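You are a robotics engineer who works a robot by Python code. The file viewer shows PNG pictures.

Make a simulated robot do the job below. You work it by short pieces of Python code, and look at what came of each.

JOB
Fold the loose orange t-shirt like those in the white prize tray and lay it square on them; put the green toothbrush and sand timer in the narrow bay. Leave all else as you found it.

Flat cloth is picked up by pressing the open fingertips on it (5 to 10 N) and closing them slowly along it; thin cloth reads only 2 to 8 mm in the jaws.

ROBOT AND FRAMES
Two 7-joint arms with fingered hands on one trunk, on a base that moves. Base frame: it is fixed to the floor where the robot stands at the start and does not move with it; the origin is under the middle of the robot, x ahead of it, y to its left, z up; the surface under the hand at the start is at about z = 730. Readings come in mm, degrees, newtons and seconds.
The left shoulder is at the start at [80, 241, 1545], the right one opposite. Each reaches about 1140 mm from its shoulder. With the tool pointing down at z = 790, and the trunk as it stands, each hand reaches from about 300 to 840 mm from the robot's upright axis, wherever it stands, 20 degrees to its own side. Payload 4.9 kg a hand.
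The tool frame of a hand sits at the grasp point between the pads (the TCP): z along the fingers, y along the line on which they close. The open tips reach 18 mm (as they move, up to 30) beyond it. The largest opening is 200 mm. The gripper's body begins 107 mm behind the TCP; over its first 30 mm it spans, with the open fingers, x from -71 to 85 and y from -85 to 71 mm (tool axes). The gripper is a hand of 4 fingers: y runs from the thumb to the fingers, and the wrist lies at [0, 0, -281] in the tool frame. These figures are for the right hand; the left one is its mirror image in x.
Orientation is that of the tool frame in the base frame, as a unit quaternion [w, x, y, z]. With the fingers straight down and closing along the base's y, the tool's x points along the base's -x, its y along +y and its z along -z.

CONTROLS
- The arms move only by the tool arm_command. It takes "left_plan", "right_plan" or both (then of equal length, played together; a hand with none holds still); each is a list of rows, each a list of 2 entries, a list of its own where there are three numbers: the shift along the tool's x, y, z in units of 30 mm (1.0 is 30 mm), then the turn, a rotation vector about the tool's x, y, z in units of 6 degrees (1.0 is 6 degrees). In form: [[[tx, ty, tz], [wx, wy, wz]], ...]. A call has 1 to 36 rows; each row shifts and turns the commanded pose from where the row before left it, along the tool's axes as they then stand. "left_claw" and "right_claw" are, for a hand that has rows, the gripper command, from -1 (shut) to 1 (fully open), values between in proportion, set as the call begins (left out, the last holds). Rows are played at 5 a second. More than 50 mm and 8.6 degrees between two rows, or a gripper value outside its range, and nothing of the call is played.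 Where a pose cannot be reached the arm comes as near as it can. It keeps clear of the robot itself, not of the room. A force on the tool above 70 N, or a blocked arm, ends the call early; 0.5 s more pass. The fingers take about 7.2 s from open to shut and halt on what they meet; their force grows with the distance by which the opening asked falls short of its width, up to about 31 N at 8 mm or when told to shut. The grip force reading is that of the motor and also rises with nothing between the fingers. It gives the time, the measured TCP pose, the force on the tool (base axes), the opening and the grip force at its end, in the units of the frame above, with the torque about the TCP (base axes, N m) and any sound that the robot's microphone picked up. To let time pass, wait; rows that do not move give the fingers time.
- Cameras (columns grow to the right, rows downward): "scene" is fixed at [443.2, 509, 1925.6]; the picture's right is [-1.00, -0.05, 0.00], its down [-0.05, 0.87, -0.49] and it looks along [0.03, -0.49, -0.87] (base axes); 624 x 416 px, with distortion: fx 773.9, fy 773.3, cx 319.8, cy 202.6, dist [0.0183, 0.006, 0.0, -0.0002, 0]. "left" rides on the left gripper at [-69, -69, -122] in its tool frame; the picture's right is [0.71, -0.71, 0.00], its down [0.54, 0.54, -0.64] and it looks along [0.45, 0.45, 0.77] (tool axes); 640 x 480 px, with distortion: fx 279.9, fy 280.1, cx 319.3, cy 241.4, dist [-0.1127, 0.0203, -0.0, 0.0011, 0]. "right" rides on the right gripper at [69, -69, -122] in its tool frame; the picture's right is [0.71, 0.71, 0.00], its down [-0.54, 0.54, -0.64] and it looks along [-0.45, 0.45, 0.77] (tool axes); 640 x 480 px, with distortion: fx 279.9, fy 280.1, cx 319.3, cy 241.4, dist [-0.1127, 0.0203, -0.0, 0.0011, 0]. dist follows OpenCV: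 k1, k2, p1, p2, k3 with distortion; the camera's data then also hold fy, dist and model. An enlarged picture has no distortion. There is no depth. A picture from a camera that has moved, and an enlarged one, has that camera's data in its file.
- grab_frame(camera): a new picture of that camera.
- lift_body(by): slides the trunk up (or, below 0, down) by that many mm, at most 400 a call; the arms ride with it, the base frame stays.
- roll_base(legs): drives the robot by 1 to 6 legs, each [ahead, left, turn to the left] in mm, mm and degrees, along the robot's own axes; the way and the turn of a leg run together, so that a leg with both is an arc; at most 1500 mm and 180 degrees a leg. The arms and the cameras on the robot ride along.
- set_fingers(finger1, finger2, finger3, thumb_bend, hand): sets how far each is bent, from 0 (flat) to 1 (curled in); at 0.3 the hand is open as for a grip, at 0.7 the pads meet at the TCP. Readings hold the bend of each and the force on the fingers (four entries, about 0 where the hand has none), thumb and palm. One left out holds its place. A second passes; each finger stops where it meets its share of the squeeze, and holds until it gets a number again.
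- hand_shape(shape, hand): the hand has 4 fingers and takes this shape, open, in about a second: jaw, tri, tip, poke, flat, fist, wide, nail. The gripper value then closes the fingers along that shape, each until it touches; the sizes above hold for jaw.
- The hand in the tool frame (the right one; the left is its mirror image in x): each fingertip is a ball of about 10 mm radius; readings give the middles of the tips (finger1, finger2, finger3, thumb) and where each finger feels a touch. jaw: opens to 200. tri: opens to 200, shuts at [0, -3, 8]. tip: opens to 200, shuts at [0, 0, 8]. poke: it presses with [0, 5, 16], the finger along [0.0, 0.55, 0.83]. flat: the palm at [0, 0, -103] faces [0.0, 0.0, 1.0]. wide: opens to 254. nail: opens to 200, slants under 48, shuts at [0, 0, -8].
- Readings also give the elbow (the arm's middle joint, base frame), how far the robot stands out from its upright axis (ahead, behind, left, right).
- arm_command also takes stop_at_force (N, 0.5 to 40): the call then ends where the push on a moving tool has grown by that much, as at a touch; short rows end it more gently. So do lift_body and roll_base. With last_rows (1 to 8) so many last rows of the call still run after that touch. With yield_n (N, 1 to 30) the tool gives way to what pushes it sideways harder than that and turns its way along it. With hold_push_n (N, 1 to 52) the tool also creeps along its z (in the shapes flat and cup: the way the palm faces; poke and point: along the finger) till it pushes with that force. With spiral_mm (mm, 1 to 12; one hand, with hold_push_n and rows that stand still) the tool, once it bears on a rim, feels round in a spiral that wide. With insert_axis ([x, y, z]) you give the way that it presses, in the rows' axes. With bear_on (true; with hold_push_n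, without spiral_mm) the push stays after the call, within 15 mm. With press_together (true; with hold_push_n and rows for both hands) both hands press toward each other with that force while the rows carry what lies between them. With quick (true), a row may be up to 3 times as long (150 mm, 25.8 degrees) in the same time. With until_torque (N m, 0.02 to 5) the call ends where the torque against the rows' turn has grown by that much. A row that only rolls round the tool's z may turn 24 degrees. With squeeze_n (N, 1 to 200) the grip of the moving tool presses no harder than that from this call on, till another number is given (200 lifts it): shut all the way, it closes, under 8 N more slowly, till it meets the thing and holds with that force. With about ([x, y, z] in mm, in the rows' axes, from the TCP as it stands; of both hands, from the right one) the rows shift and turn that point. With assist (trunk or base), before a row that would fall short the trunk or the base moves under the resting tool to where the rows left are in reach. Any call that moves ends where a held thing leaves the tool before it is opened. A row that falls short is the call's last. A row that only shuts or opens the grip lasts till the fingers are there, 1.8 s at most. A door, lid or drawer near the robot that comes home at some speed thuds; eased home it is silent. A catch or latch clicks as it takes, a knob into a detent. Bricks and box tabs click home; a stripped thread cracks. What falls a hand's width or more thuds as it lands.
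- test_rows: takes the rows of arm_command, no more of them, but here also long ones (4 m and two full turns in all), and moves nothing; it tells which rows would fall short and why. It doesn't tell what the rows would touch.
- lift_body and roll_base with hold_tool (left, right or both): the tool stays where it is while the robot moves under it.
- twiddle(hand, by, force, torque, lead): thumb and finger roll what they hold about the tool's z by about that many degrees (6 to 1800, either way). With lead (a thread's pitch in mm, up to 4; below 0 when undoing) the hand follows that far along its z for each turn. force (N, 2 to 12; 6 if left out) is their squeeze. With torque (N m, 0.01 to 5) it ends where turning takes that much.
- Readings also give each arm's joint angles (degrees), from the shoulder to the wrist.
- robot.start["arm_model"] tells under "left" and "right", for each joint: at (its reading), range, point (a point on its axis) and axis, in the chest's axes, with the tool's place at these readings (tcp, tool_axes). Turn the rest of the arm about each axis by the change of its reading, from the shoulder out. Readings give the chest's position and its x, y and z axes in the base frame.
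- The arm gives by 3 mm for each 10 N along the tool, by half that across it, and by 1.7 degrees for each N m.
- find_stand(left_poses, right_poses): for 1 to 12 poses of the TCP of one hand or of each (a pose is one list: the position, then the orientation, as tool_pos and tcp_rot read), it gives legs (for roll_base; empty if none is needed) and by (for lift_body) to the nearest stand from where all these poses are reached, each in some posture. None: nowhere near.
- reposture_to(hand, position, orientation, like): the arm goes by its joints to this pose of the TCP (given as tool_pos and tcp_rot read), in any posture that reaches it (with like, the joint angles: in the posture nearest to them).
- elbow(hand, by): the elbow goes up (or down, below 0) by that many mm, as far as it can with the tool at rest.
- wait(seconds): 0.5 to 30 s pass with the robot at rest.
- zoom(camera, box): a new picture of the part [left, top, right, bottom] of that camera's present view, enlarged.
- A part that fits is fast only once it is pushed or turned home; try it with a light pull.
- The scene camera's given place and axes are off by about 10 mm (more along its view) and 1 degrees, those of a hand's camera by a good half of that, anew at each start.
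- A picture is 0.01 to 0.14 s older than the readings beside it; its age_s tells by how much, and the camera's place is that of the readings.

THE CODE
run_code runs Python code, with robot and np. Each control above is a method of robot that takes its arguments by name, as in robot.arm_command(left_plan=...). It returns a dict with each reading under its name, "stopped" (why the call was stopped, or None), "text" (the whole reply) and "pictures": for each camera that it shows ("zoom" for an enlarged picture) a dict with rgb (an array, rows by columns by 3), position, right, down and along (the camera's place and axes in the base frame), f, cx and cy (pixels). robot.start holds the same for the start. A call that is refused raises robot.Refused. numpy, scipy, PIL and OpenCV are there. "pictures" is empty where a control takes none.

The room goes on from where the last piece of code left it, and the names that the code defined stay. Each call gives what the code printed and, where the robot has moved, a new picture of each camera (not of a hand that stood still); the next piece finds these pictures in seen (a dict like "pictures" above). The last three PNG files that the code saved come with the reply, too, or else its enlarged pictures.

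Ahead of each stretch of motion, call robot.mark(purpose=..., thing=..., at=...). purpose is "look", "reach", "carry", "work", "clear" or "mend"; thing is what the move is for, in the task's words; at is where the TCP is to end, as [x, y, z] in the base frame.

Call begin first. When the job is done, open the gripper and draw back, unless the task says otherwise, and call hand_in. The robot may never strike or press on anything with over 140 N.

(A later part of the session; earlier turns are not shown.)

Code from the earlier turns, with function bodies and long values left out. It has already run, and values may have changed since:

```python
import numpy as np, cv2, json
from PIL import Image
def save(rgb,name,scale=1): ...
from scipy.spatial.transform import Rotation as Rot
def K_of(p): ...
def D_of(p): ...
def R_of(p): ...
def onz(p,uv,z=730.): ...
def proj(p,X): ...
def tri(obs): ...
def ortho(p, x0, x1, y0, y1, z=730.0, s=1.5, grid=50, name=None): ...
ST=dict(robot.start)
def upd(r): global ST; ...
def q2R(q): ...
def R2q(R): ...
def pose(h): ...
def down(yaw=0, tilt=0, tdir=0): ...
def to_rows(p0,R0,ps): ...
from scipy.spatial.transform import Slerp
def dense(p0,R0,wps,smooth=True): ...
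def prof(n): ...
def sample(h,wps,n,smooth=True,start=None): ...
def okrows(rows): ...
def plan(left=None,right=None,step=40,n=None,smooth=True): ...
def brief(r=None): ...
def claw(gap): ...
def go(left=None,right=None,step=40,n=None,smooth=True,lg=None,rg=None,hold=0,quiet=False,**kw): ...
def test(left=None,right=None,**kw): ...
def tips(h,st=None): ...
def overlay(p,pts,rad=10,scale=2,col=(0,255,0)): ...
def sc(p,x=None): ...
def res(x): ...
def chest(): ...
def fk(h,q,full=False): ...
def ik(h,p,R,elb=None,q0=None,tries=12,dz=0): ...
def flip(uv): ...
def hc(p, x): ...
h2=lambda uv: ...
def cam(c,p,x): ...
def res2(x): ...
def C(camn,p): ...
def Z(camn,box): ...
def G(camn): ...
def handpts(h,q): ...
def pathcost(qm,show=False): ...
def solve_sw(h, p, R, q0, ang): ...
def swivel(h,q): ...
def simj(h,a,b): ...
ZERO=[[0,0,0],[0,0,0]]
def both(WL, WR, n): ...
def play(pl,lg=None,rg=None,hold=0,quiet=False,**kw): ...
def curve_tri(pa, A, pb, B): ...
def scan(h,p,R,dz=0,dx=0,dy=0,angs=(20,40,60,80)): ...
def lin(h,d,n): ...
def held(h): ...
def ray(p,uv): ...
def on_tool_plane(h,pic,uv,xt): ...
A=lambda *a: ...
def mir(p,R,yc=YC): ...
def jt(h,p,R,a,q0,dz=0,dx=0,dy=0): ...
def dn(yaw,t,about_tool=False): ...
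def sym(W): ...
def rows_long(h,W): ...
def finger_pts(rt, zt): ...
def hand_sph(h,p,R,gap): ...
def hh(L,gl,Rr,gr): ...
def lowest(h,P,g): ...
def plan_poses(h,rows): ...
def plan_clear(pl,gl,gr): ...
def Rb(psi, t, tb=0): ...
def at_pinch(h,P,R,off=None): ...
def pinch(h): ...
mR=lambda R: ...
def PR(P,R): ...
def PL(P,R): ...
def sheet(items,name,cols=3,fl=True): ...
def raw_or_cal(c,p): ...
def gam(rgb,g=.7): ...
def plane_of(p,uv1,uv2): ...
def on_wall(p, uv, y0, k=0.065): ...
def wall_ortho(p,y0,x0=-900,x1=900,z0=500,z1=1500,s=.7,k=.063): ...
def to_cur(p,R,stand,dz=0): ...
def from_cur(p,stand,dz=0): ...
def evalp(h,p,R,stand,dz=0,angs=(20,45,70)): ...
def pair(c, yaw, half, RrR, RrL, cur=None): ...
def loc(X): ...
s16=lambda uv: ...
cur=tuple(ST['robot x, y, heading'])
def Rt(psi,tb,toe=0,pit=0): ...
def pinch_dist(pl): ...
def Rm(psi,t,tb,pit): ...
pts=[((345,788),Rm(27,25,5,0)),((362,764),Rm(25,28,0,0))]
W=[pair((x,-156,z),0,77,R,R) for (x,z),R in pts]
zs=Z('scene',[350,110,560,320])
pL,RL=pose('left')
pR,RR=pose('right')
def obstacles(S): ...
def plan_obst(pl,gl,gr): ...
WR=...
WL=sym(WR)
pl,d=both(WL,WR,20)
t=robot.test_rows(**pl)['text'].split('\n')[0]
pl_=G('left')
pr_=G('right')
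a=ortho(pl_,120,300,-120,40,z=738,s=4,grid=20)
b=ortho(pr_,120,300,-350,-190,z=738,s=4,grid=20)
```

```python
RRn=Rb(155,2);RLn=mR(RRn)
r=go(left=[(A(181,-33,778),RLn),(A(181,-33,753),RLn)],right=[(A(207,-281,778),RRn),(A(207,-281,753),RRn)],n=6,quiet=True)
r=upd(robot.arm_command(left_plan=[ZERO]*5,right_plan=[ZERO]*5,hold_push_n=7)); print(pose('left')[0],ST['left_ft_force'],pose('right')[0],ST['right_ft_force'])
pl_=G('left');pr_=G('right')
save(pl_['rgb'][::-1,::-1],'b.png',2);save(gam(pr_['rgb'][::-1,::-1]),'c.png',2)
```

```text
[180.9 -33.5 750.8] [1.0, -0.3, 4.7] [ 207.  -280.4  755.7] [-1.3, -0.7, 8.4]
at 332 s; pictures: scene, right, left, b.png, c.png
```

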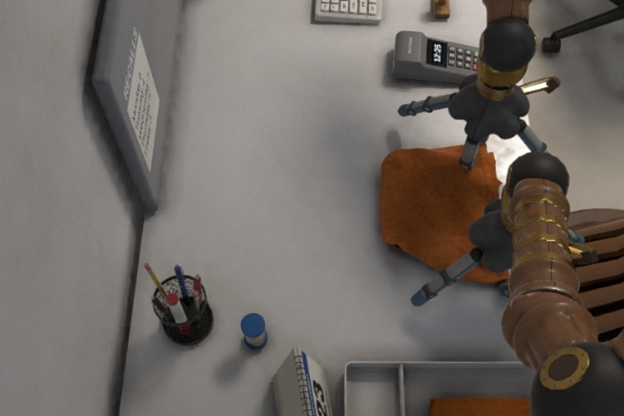

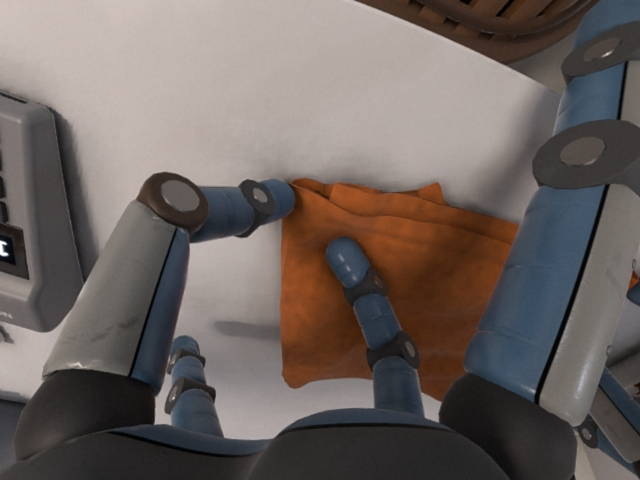

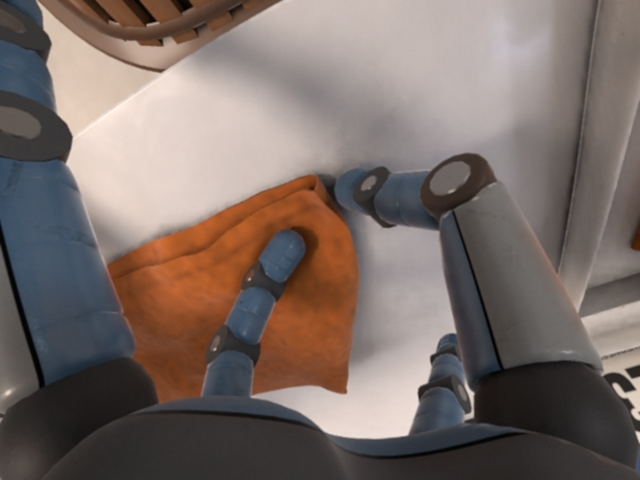

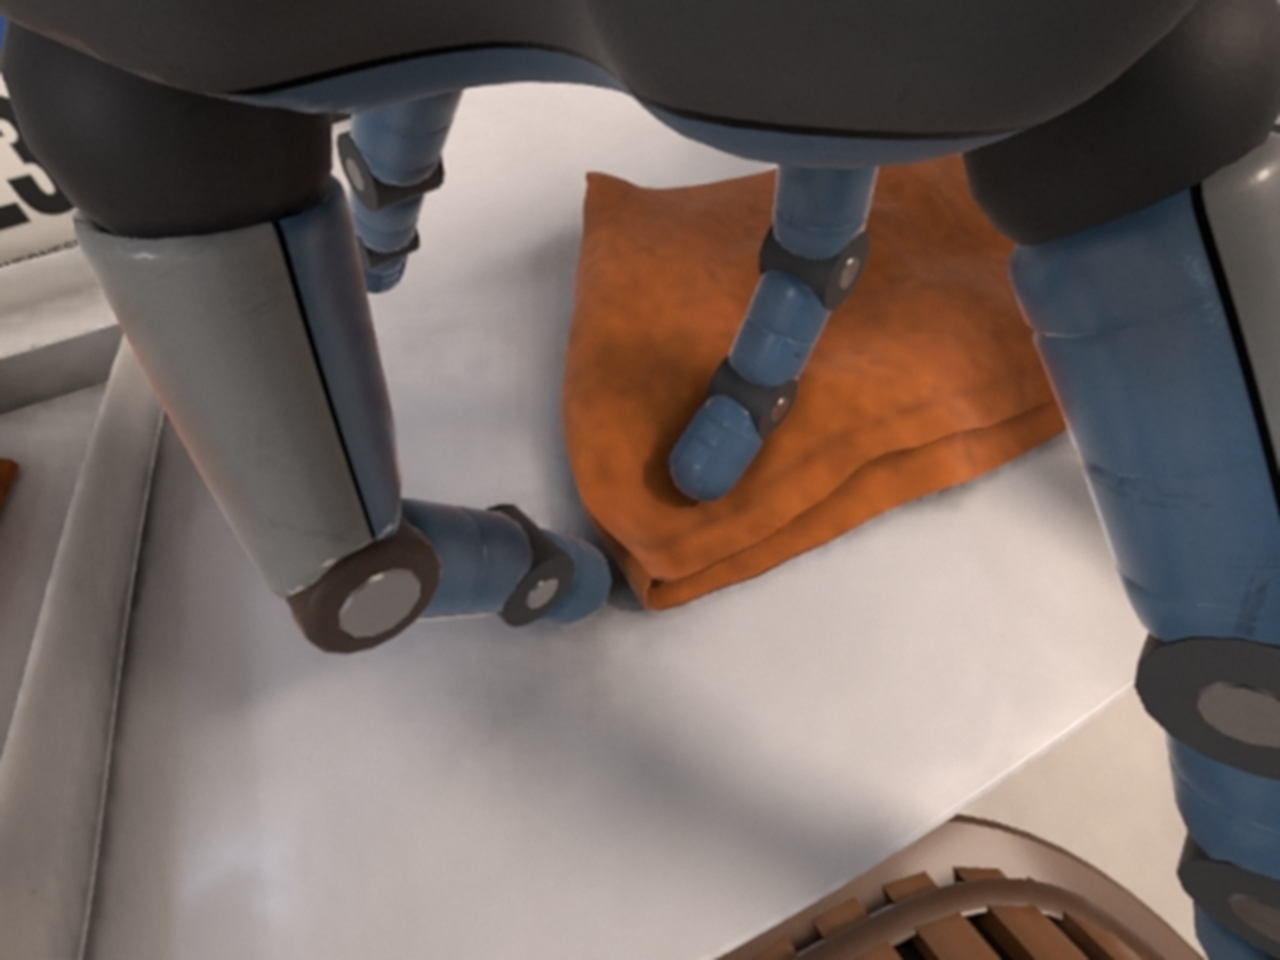

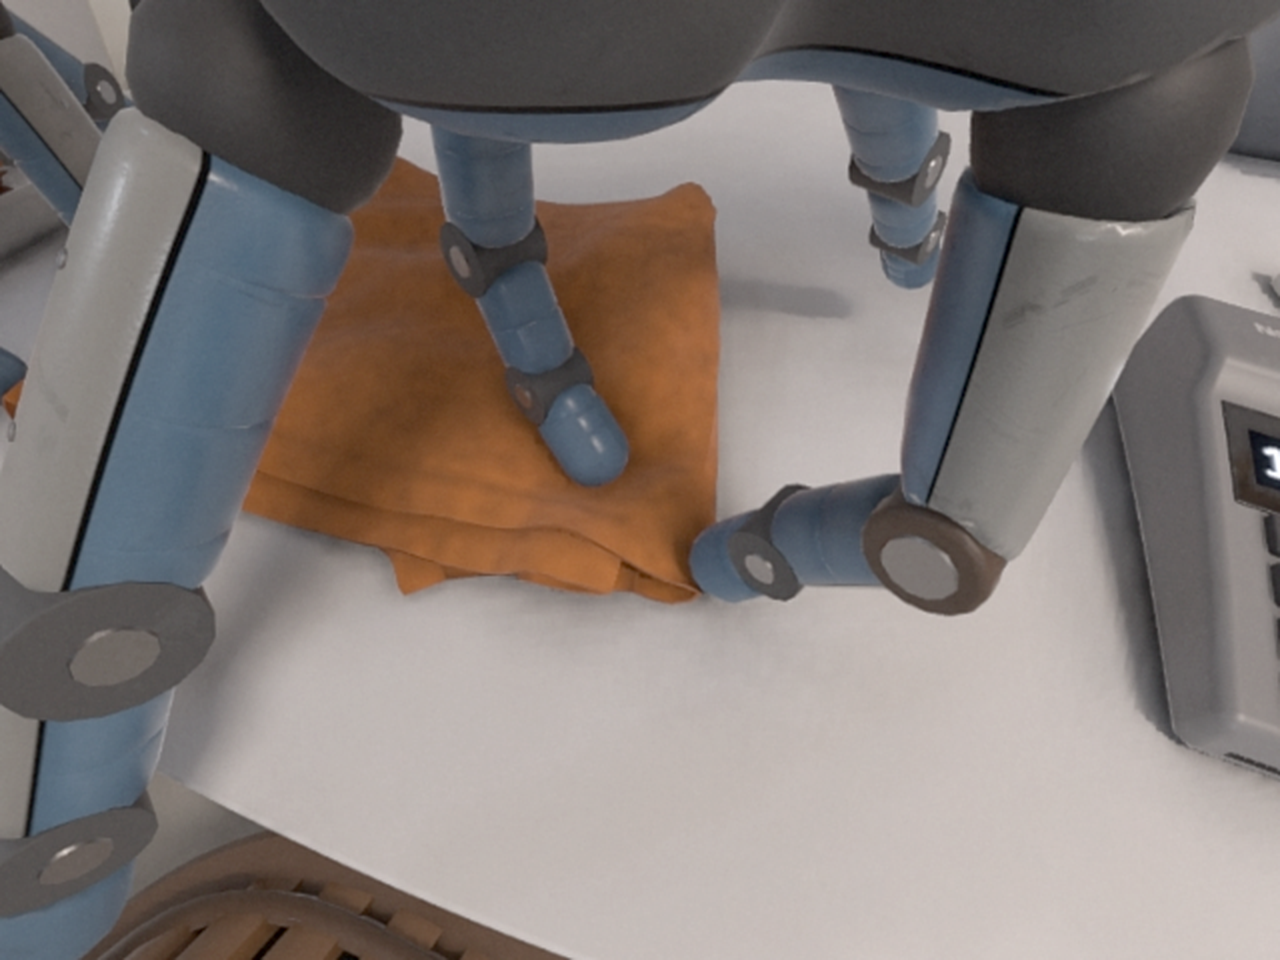

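```python
p,R=pose('right');R1=Rb(155,8);sl=Slerp([0,1],Rot.concatenate([R,R1]))
Rp=to_rows(p,R,[(p+A(0,-.5,-1.0),sl(.5)),(p+A(0,-1,-2),sl(1))])+[ZERO]*2
r=upd(robot.arm_command(left_plan=[ZERO]*4,right_plan=Rp,hold_push_n=7)); print(pose('left')[0],ST['left_ft_force'],pose('right')[0],ST['right_ft_force'],tips('right')[[1,3]].round())
def close_rows(h,shift,sign):
    p,R=pose(h);inw=sign*R.apply([0,1,0]);inw[2]=0;inw/=np.linalg.norm(inw)
    return to_rows(p,R,[(p+inw*shift/6*(i+1),R) for i in range(6)])+[ZERO]*4
r=upd(robot.arm_command(left_plan=close_rows('left',12,1),right_plan=close_rows('right',4,1),left_claw=-1,right_claw=-1,hold_push_n=7,squeeze_n=14)); brief(r)
print(held('left'),held('right'),pinch('left'),pinch('right'))
zl=Z('left',[240,140,420,290]);save(zl['rgb'][::-1,::-1],'b.png',1.6)
zr=Z('right',[230,140,410,290]);save(gam(zr['rgb'][::-1,::-1]),'c.png',1.6)
```

```text
[181.4 -33.6 750.9] [1.1, -0.5, 7.9] [ 207.4 -280.2  757.9] [-0.4, 1.0, 9.5] [[ 218. -257.  746.]
 [ 196. -305.  754.]]
left p [186.  -44.3 750. ] z [-0.02  0.03 -1.  ] y [ 0.42 -0.91 -0.03] F [2.5, 0.0, 5.8] gap 0.0 grip 14.3 J [36.1, 66.7, -136.0, 114.1, 46.2, -65.5, 33.6] elb [213.0, 305.0, 1240.0]
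right p [ 209.6 -276.4  757.9] z [-0.06 -0.13 -0.99] y [ 0.42  0.9  -0.14] F [-1.4, 0.0, 7.9] gap 0.0 grip 13.9 J [36.5, 66.5, -132.3, 111.0, 52.7, -71.5, 26.9] elb [213.0, -602.0, 1241.0]
t 335.9 stopped None chest [-201.0, -148.2, 1444.5]
  > left joints allow a turn about the tool's z of: [220.0, -190.0]
  > right joints allow a turn about the tool's z of: [200.0, -210.0]
(17.8, [-0.0, 9.0, 7.0], [0.0, -9.0, 9.0], 14.3) (12.7, [2.0, 8.0, 10.0], [0.0, -5.0, 11.0], 13.9) [185.93730412 -44.29270317 741.89623446] [ 208.60236272 -275.8292471   747.22929426]
at 336 s; pictures: scene, right, left, b.png, c.png
```

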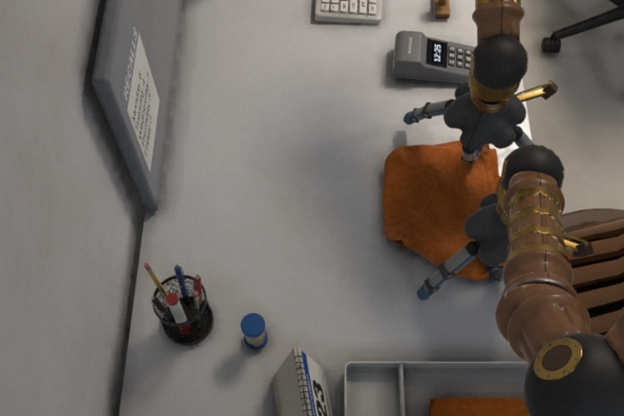

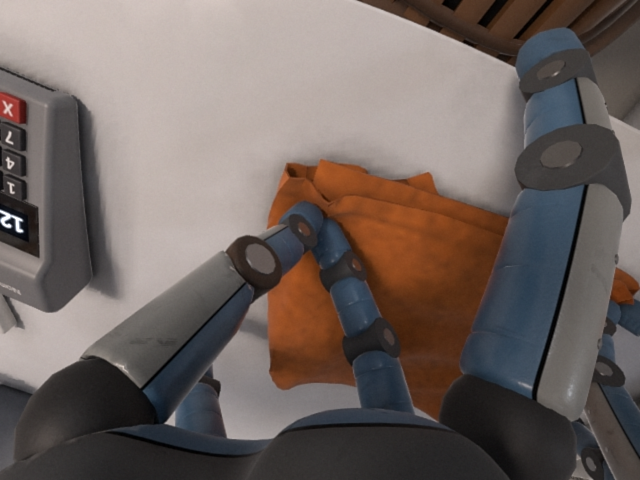

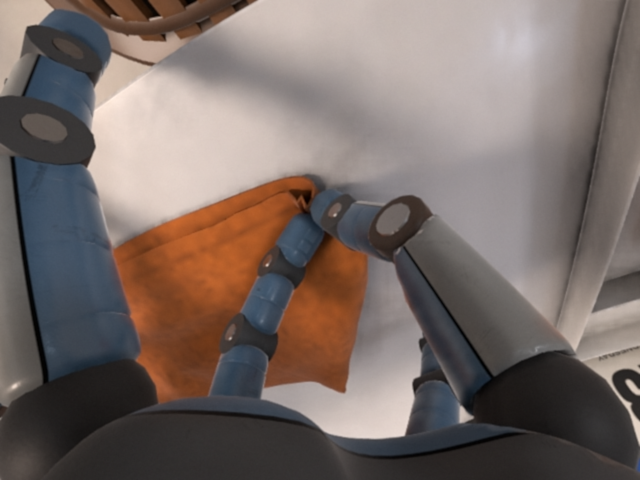

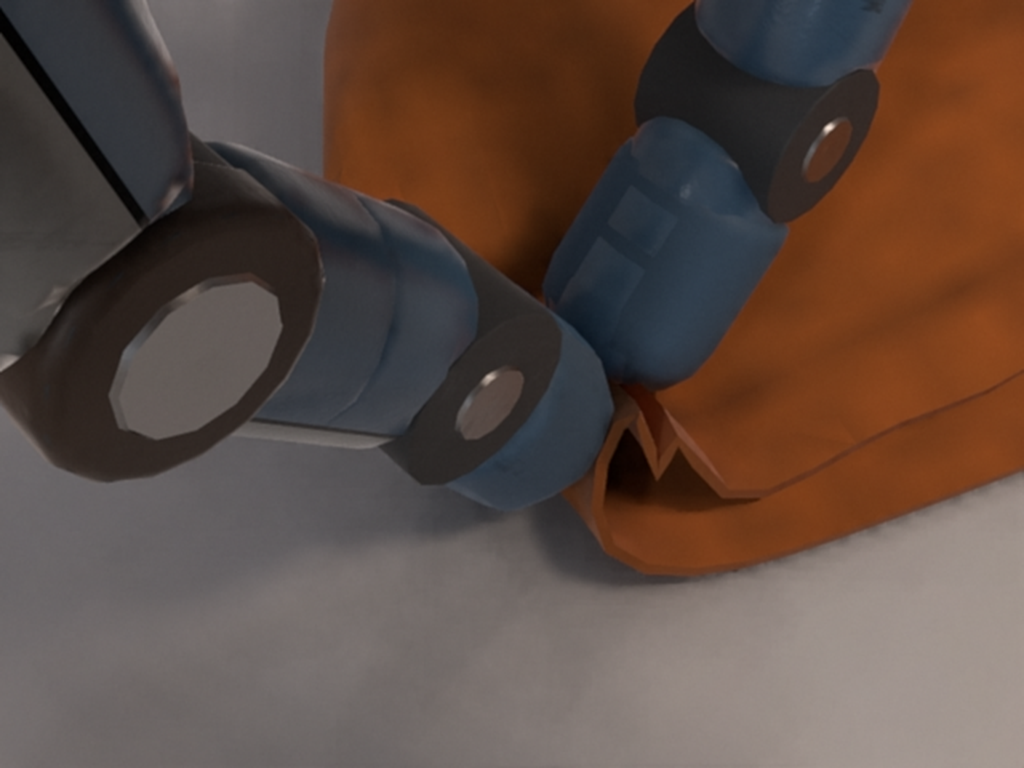

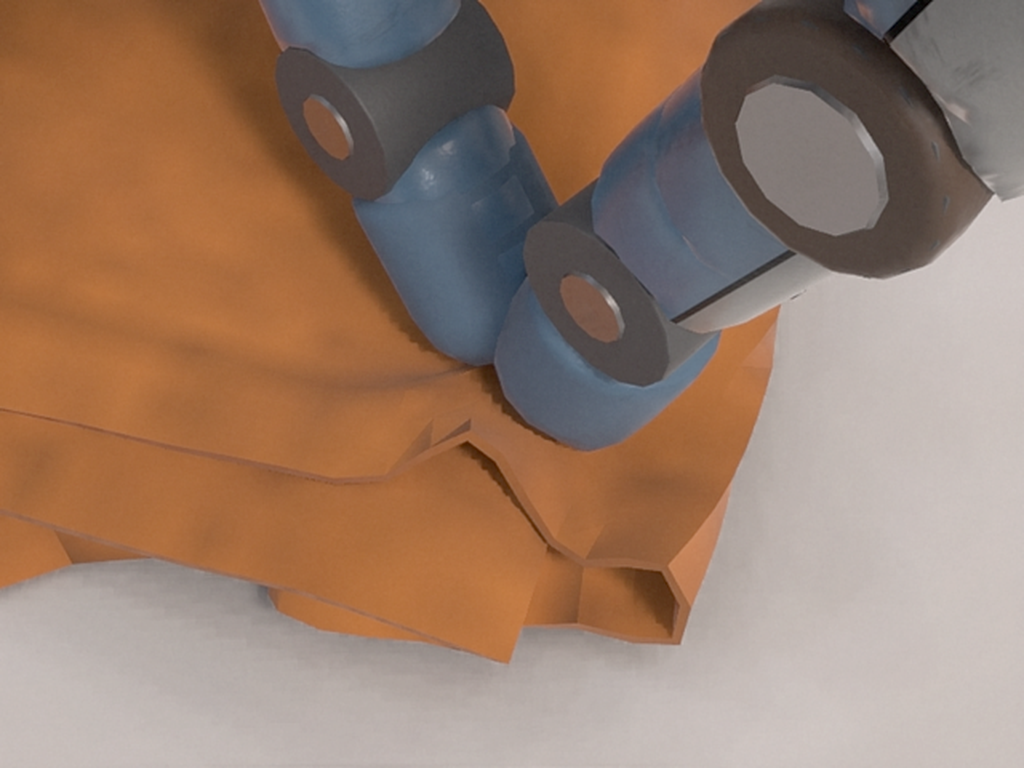

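```python
pr_=G('right')
a=ortho(pr_,140,300,-350,-190,z=738,s=5,grid=20);Image.fromarray(gam(a)).save('a.png')
zs=Z('scene',[360,120,530,300]);ortho(zs,100,420,-350,20,z=740,s=2.2,name='b.png')
print(Rb(155,-6).apply([0,0,1]))
```

```text
[ 0.04417564  0.09473496 -0.9945219 ]
at 336 s; pictures: a.png, b.png
```

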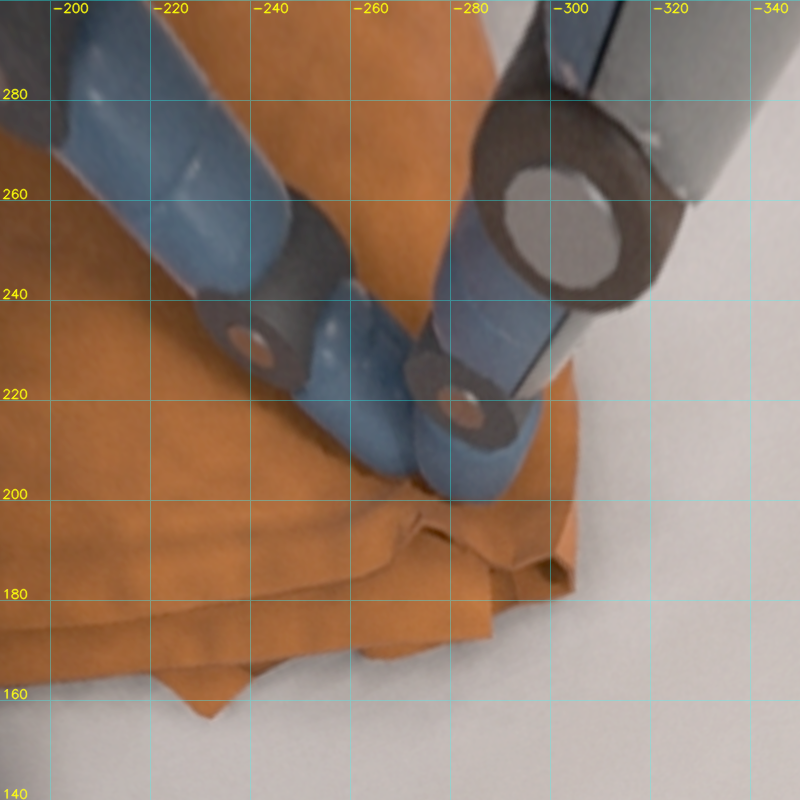

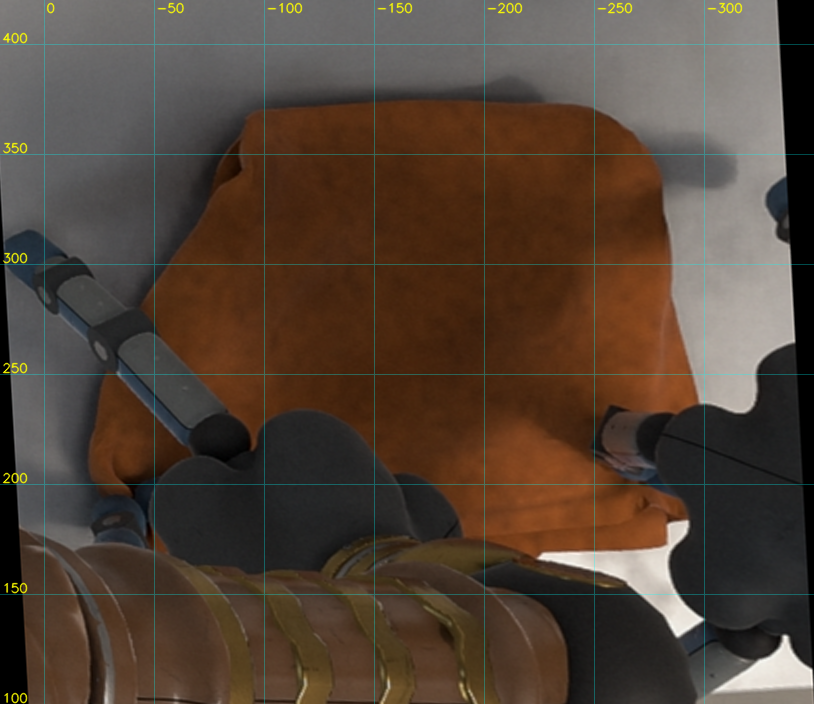

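```python
RRn=Rb(155,-6)
p,R=pose('right')
r=go(right=[(p+[0,-2,16],Rb(155,4))],n=2,quiet=True)
r=go(right=[(A(206,-293,774),RRn)],n=5,rg=32,hold=1,quiet=True)
r=go(right=[(A(206,-294,755),RRn)],n=3,quiet=True)
r=upd(robot.arm_command(right_plan=[ZERO]*5,hold_push_n=7)); print(pose('right')[0],ST['right_ft_force'],tips('right')[[1,3]].round())
pr_=G('right');save(gam(pr_['rgb'][::-1,::-1]),'c.png',2)
```

```text
[ 205.7 -293.5  752.3] [-1.4, -1.6, 5.7] [[ 216. -269.  747.]
 [ 195. -316.  742.]]
at 341 s; pictures: scene, right, c.png
```

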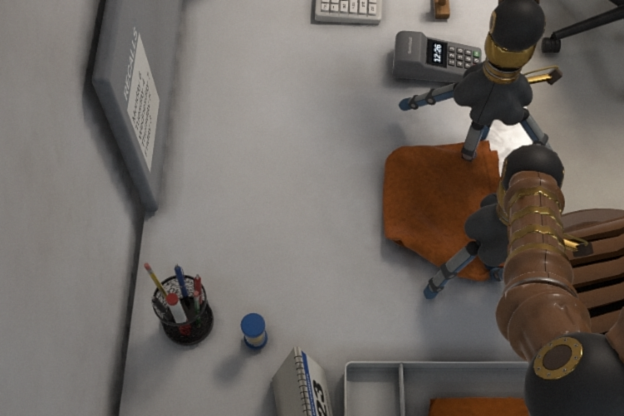

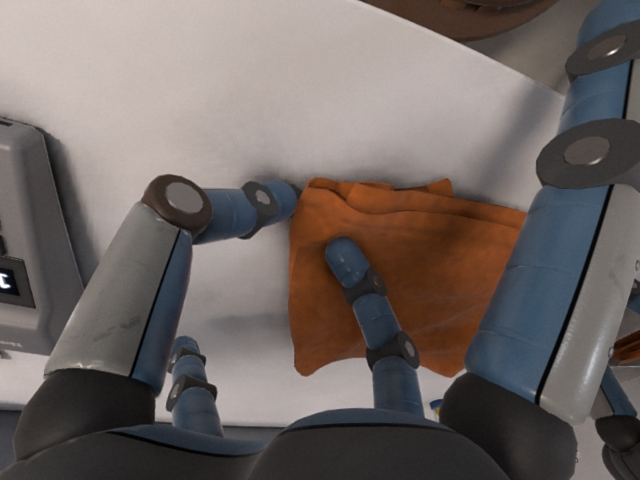

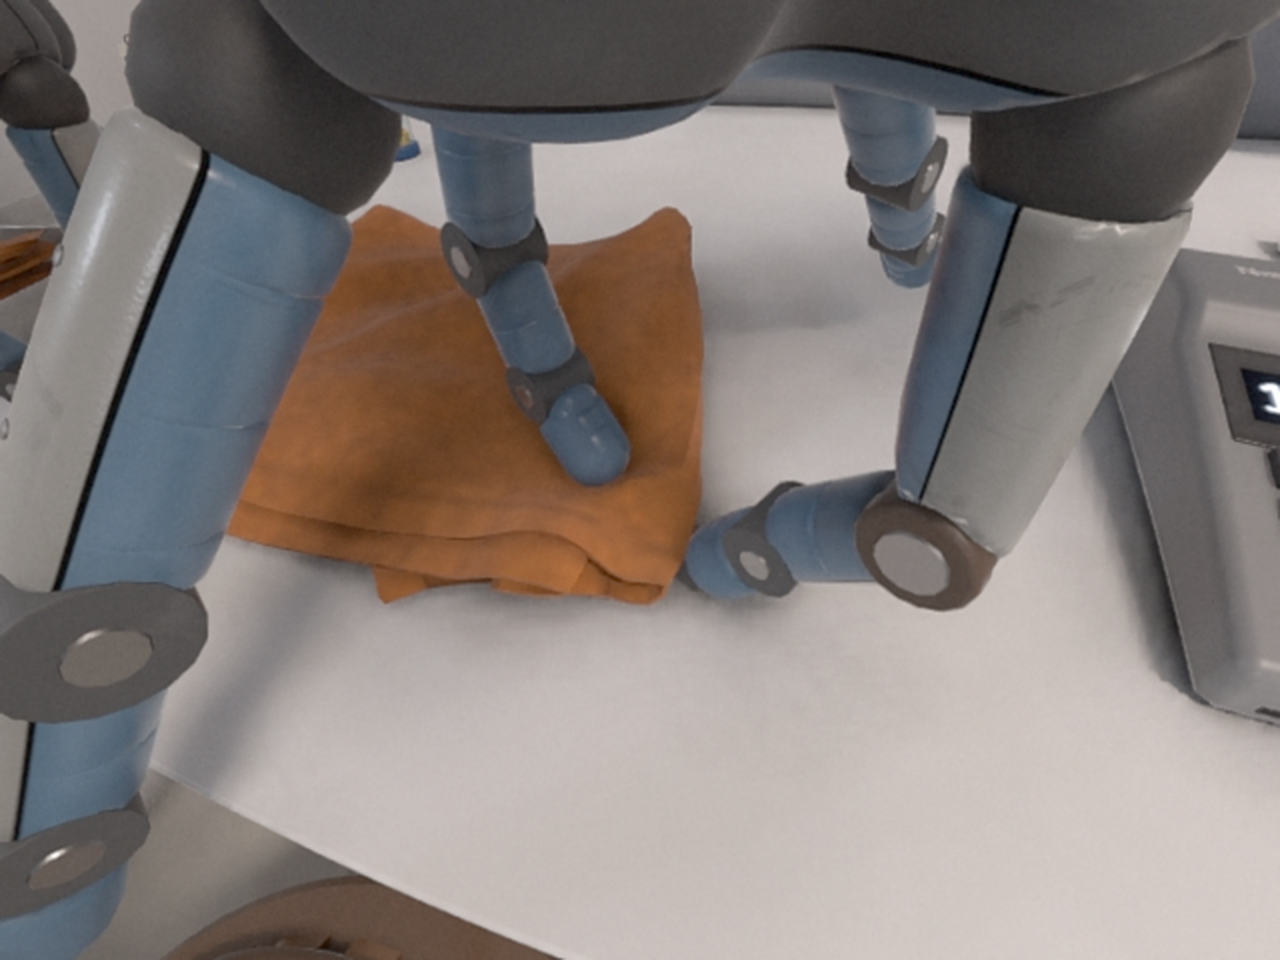

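```python
r=upd(robot.arm_command(right_plan=close_rows('right',10,1),right_claw=-1,hold_push_n=7,squeeze_n=14)); brief(r)
print(held('left'),held('right'),pinch('left'),pinch('right'))
zr=Z('right',[230,140,410,290]);save(gam(zr['rgb'][::-1,::-1]),'c.png',1.6)
```

```text
left p [185.9 -44.4 750. ] z [-0.01  0.03 -1.  ] y [ 0.42 -0.91 -0.03] F [2.4, 0.7, 5.9] gap 0.0 grip 14.1 J [36.1, 66.7, -136.0, 114.1, 46.3, -65.5, 33.6] elb [213.0, 305.0, 1240.0]
right p [ 211.2 -283.8  751.7] z [ 0.05  0.1  -0.99] y [0.42 0.9  0.11] F [-1.2, -0.5, 6.1] gap 0.0 grip 13.3 J [48.6, 66.6, -137.3, 115.7, 40.6, -58.5, 25.3] elb [158.0, -669.0, 1239.0]
t 343.5 stopped None chest [-201.4, -148.8, 1444.6]
  > right joints allow a turn about the tool's z of: [200.0, -210.0]
(17.8, [-0.0, 9.0, 7.0], [0.0, -9.0, 9.0], 14.1) (17.0, [0.0, 12.0, 6.0], [-0.0, -5.0, 8.0], 13.3) [185.85313047 -44.38919882 741.89613138] [ 213.17746476 -279.68656605  745.01162992]
at 344 s; pictures: scene, right, c.png
```

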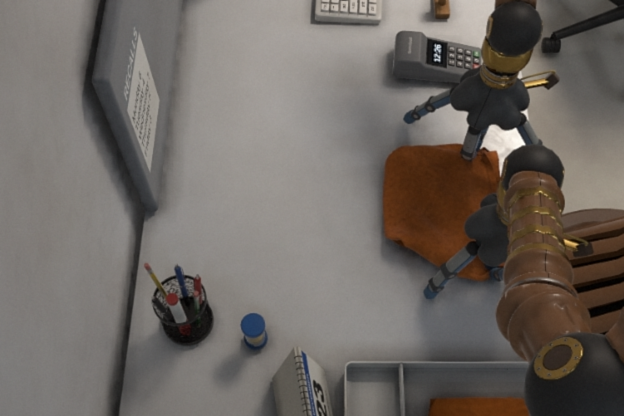

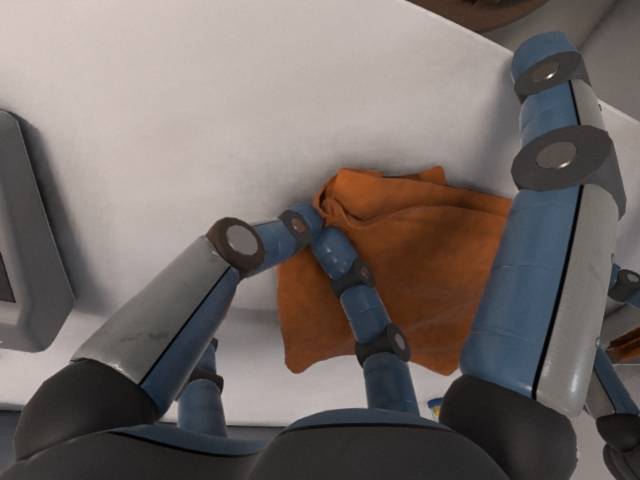

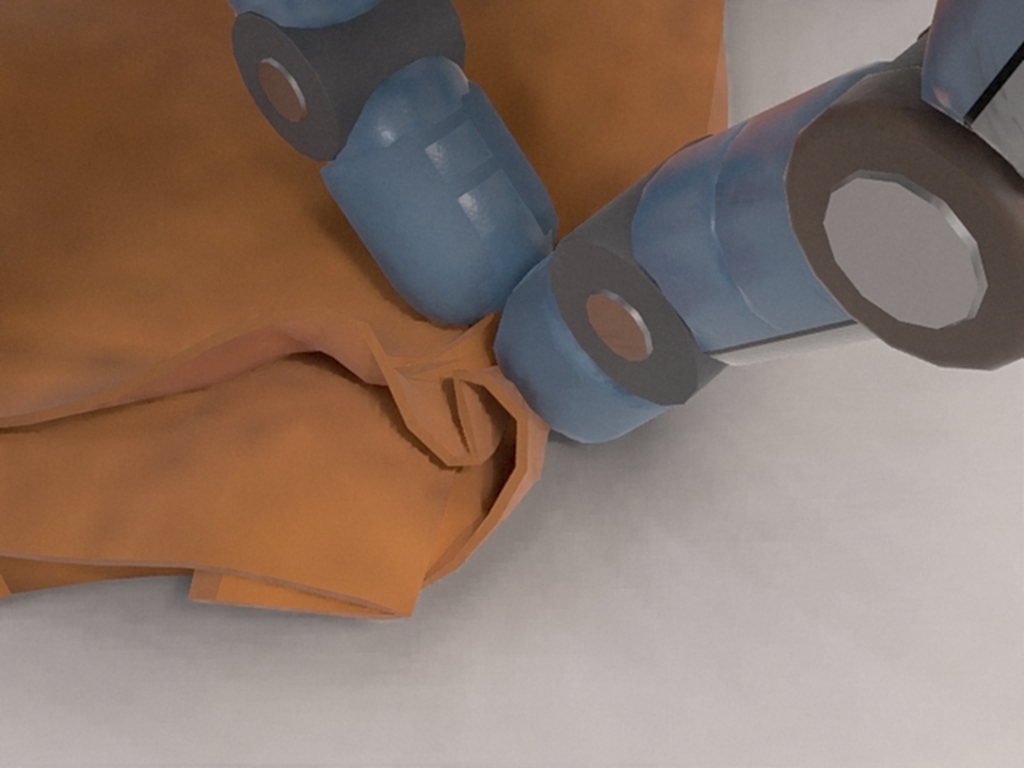

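```python
YC=-163.
WR=[PR((217,-286,770),Rb(154,-5,3)),PR((232,-290,812),Rb(147,-3,12))]
WL=[at_pinch('left',(190,-40,770),mR(Rb(154,0,3))),at_pinch('left',(208,-36,822),mR(Rb(147,0,12)))]
pl,d=both(WL,WR,7)
print(min(plan_clear(pl,0,0)),plan_obst(pl,0,0),robot.test_rows(**pl)['text'].split('\n')[0])
r=play(pl)
print(held('left'),held('right'))
pl_=G('left');pr_=G('right')
save(pl_['rgb'][::-1,::-1],'b.png',2);save(gam(pr_['rgb'][::-1,::-1]),'c.png',2)
```

```text
(117, 's-', 's+') {'left': {'table': 7}, 'right': {'term': 66, 'table': 7}} every row is in reach
left p [208.1 -34.  828. ] z [-0.   -0.21 -0.98] y [ 0.54 -0.82  0.17] F [-0.3, 0.8, -0.1] gap 0.0 grip 14.0 J [49.8, 73.1, -133.3, 123.6, 49.1, -55.3, 31.9] elb [167.0, 394.0, 1289.0]
right p [ 229.2 -294.9  816.7] z [ 0.03  0.25 -0.97] y [0.54 0.81 0.23] F [-0.1, -0.8, -0.1] gap 0.0 grip 14.4 J [57.3, 72.0, -133.7, 121.4, 49.2, -51.7, 23.1] elb [125.0, -723.0, 1280.0]
t 345.4 stopped None chest [-200.9, -148.3, 1445.4]
  > left joints allow a turn about the tool's z of: [230.0, -190.0]
  > right joints allow a turn about the tool's z of: [190.0, -220.0]
(17.8, [-0.0, 9.0, 7.0], [0.0, -9.0, 9.0], 14.0) (18.2, [-0.0, 14.0, 8.0], [-0.0, -5.0, 8.0], 14.4)
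at 346 s; pictures: scene, right, left, b.png, c.png
```

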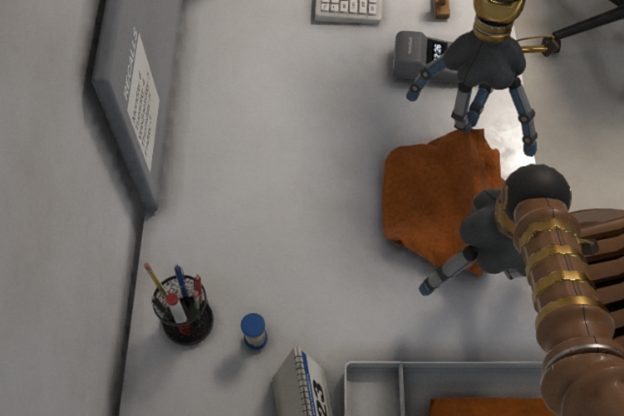

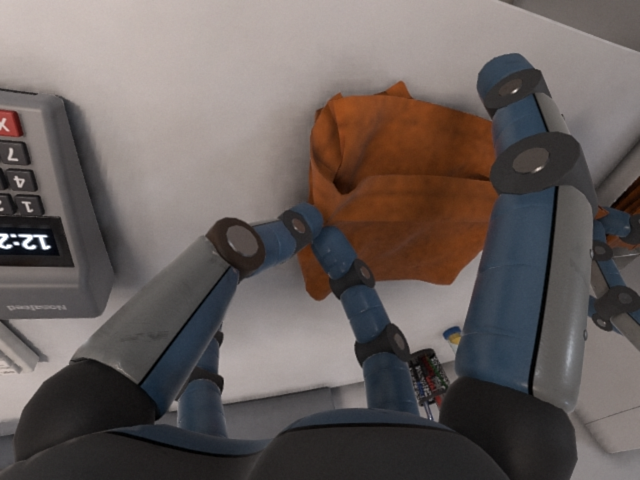

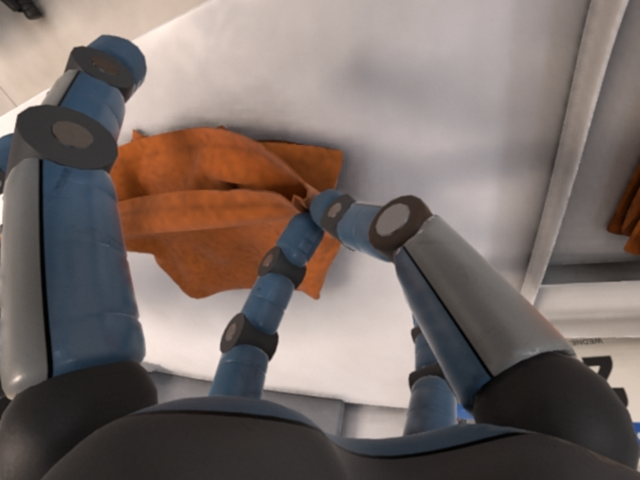

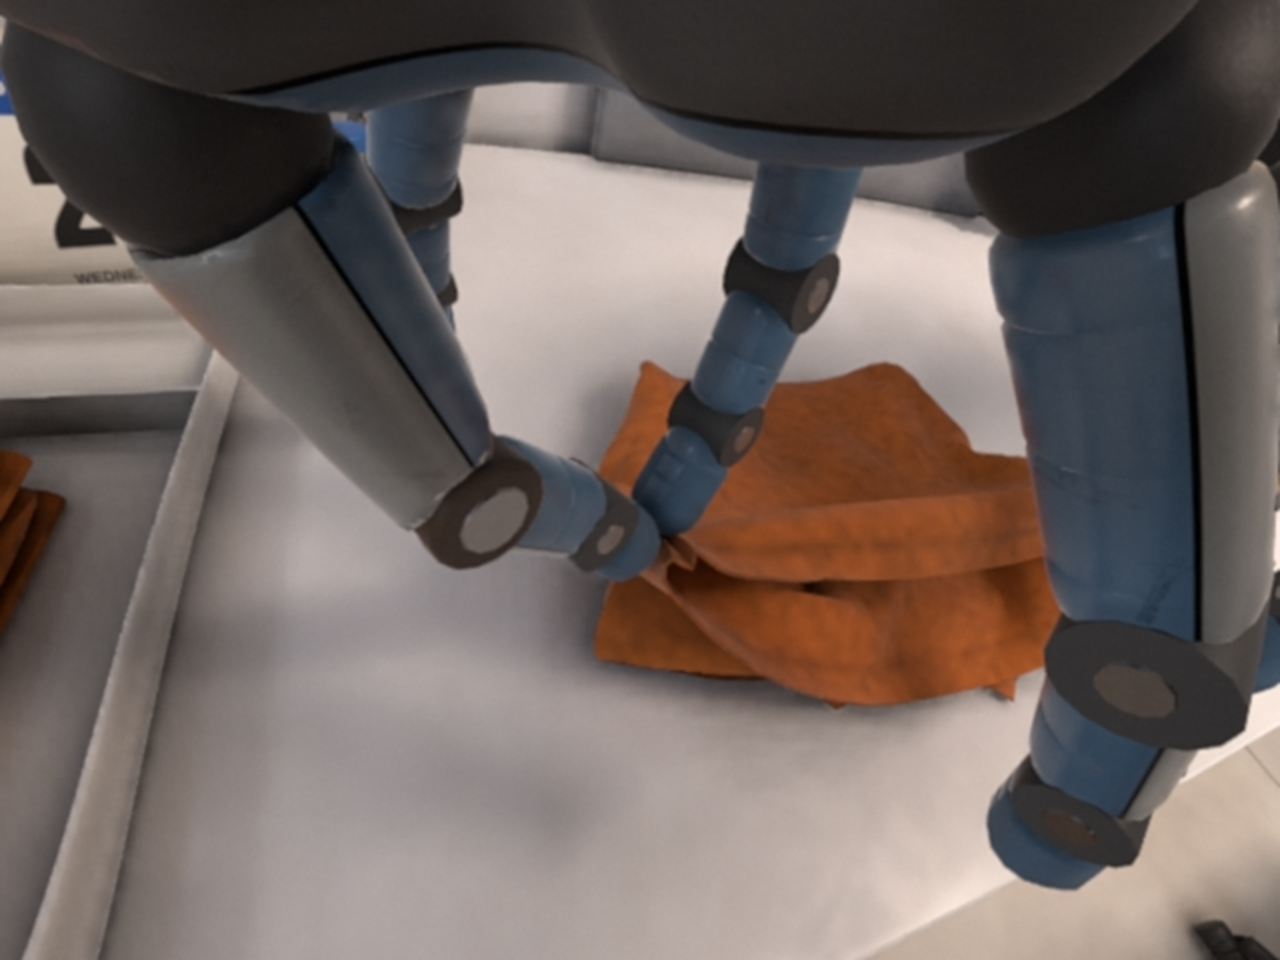

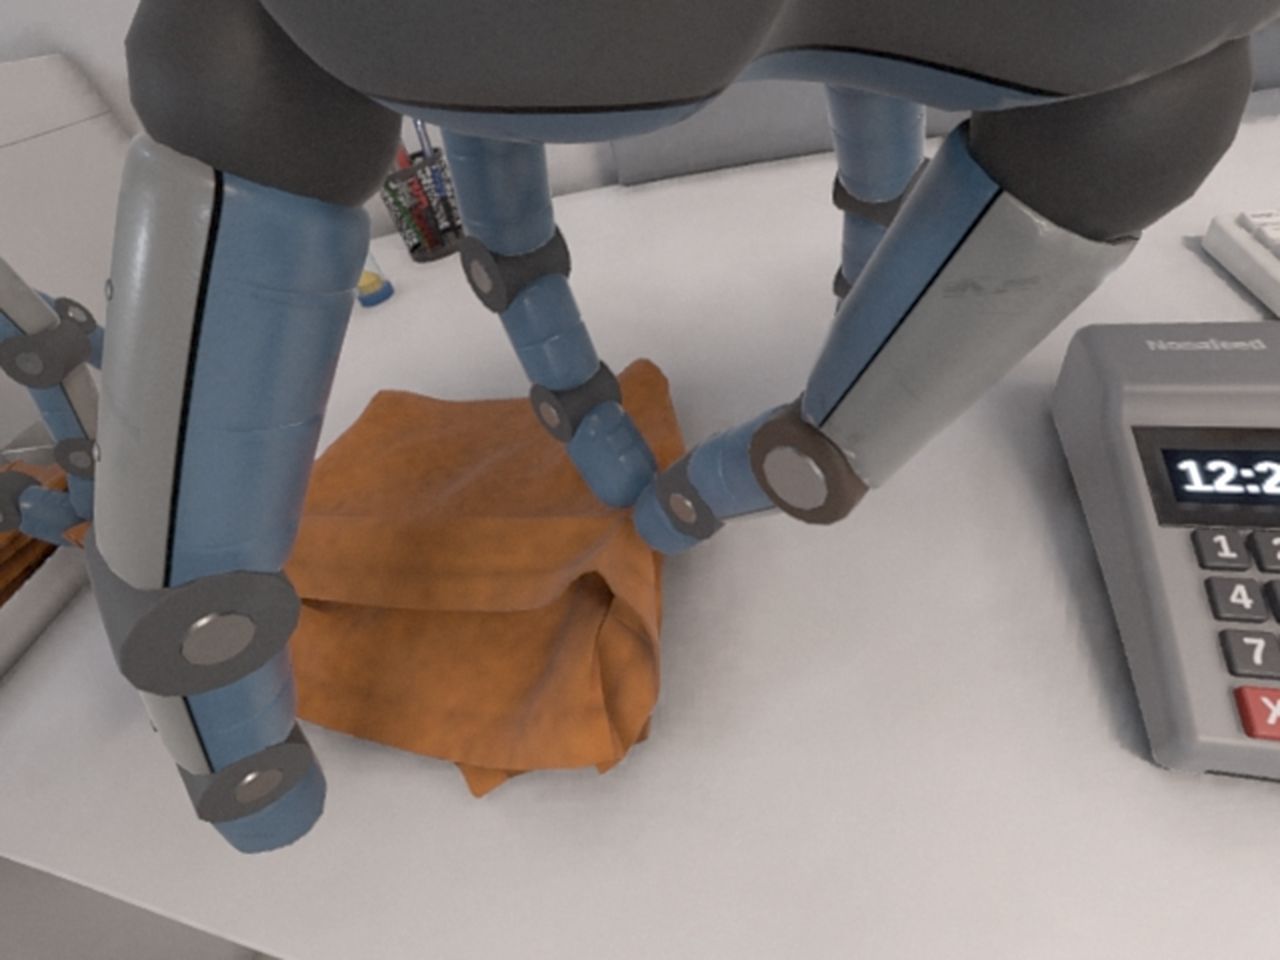

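```python
def arcpts(th,rad,cx=372,cz=738): return cx-rad*np.cos(np.radians(th)),cz+rad*np.sin(np.radians(th))
WL=[];WR=[]
for th,psi,tb,k in((50,125,22,.97),(75,103,26,.97),(100,80,26,.97),(125,56,22,.98),(148,36,15,1.),(165,26,10,1.01),(175,22,7,1.02)):
    s=th/180
    x,z=arcpts(th,186*k);WL.append(at_pinch('left',(x,-36+12*s,z),mR(Rb(psi,0,tb))))
    x,z=arcpts(th,160*k);WR.append(PR((x,-289+12*s,z),Rb(psi,0,tb)))
pl,d=both(WL,WR,24)
print(len(pl['left_plan']),min(plan_clear(pl,0,0)),plan_obst(pl,0,0),pinch_dist(pl),np.linalg.norm(pinch('left')-pinch('right')))
print(robot.test_rows(**pl)['text'])
print(evalp('left',*WL[-1],cur,0,(60,80)),evalp('right',*WR[-1],cur,0,(60,80)))
```

```text
24 (32, 's-', 's+') {'left': {'timer': 32, 'pens': 39, 'back': 69, 'table': 10}, 'right': {'term': 52, 'table': 9}} [255, 255, 255, 254, 254, 254, 254, 254, 254, 254, 254, 254, 254, 254, 254, 254, 254, 254, 254, 254, 254, 254, 254, 254] 254.85430521256833
every row is in reach
left fingertips at the last pose, as now bent (base frame): [[668.0, -65.0, 761.0], [564.0, -14.0, 754.0], [453.0, 20.0, 750.0], [558.0, -30.0, 754.0]]
right fingertips at the last pose, as now bent (base frame): [[639.0, -229.0, 758.0], [537.0, -284.0, 752.0], [426.0, -315.0, 749.0], [531.0, -267.0, 752.0]]
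[(60, 42, 6, [209, 192, 1165]), (80, 50, 6, [237, 208, 1210])] [(60, 41, 6, [191, -513, 1153]), (80, 48, 3, [225, -531, 1205])]
at 346 s; pictures: scene
```

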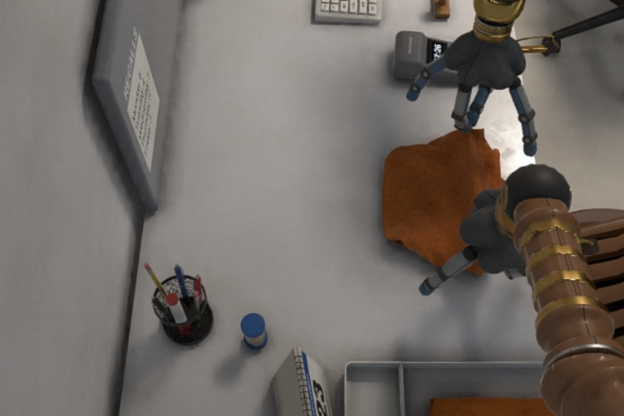

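```python
pl,d=both(WL[:6],WR[:6],22)
r=play(pl)
print(held('left'),held('right'),pinch('left'),pinch('right'))
pl_=G('left');pr_=G('right')
save(pl_['rgb'][::-1,::-1],'b.png',2);save(gam(pr_['rgb'][::-1,::-1]),'c.png',2)
zs=Z('scene',[240,110,540,320]);ortho(zs,100,680,-350,60,z=740,s=1.6,name='a.png')
```

```text
left p [553.2 -22.6 793.7] z [-0.   -0.17 -0.98] y [ 0.43  0.89 -0.16] F [-0.1, 0.4, 1.0] gap 0.3 grip 3.2 J [28.5, 65.9, -106.0, 64.4, 81.9, -59.5, 103.2] elb [247.0, 251.0, 1252.0]
right p [ 525.9 -273.9  787. ] z [-0.01  0.17 -0.98] y [ 0.44 -0.89 -0.16] F [-1.2, -1.3, 0.7] gap 0.0 grip 13.8 J [32.0, 64.1, -106.0, 70.0, 77.3, -60.5, 106.3] elb [232.0, -566.0, 1239.0]
t 350.7 stopped None chest [-198.2, -148.4, 1444.7]
  > left joints allow a turn about the tool's z of: [270.0, -70.0]
  > right joints allow a turn about the tool's z of: [70.0, -270.0]
(17.5, [-0.0, 9.0, 7.0], [0.0, -8.0, 8.0], 3.2) (18.2, [-0.0, 14.0, 8.0], [-0.0, -5.0, 8.0], 13.8) [553.19615365 -23.51507101 786.2966136 ] [ 527.46857978 -276.64977667  778.23582373]
at 351 s; pictures: scene, right, left, b.png, c.png, a.png
```

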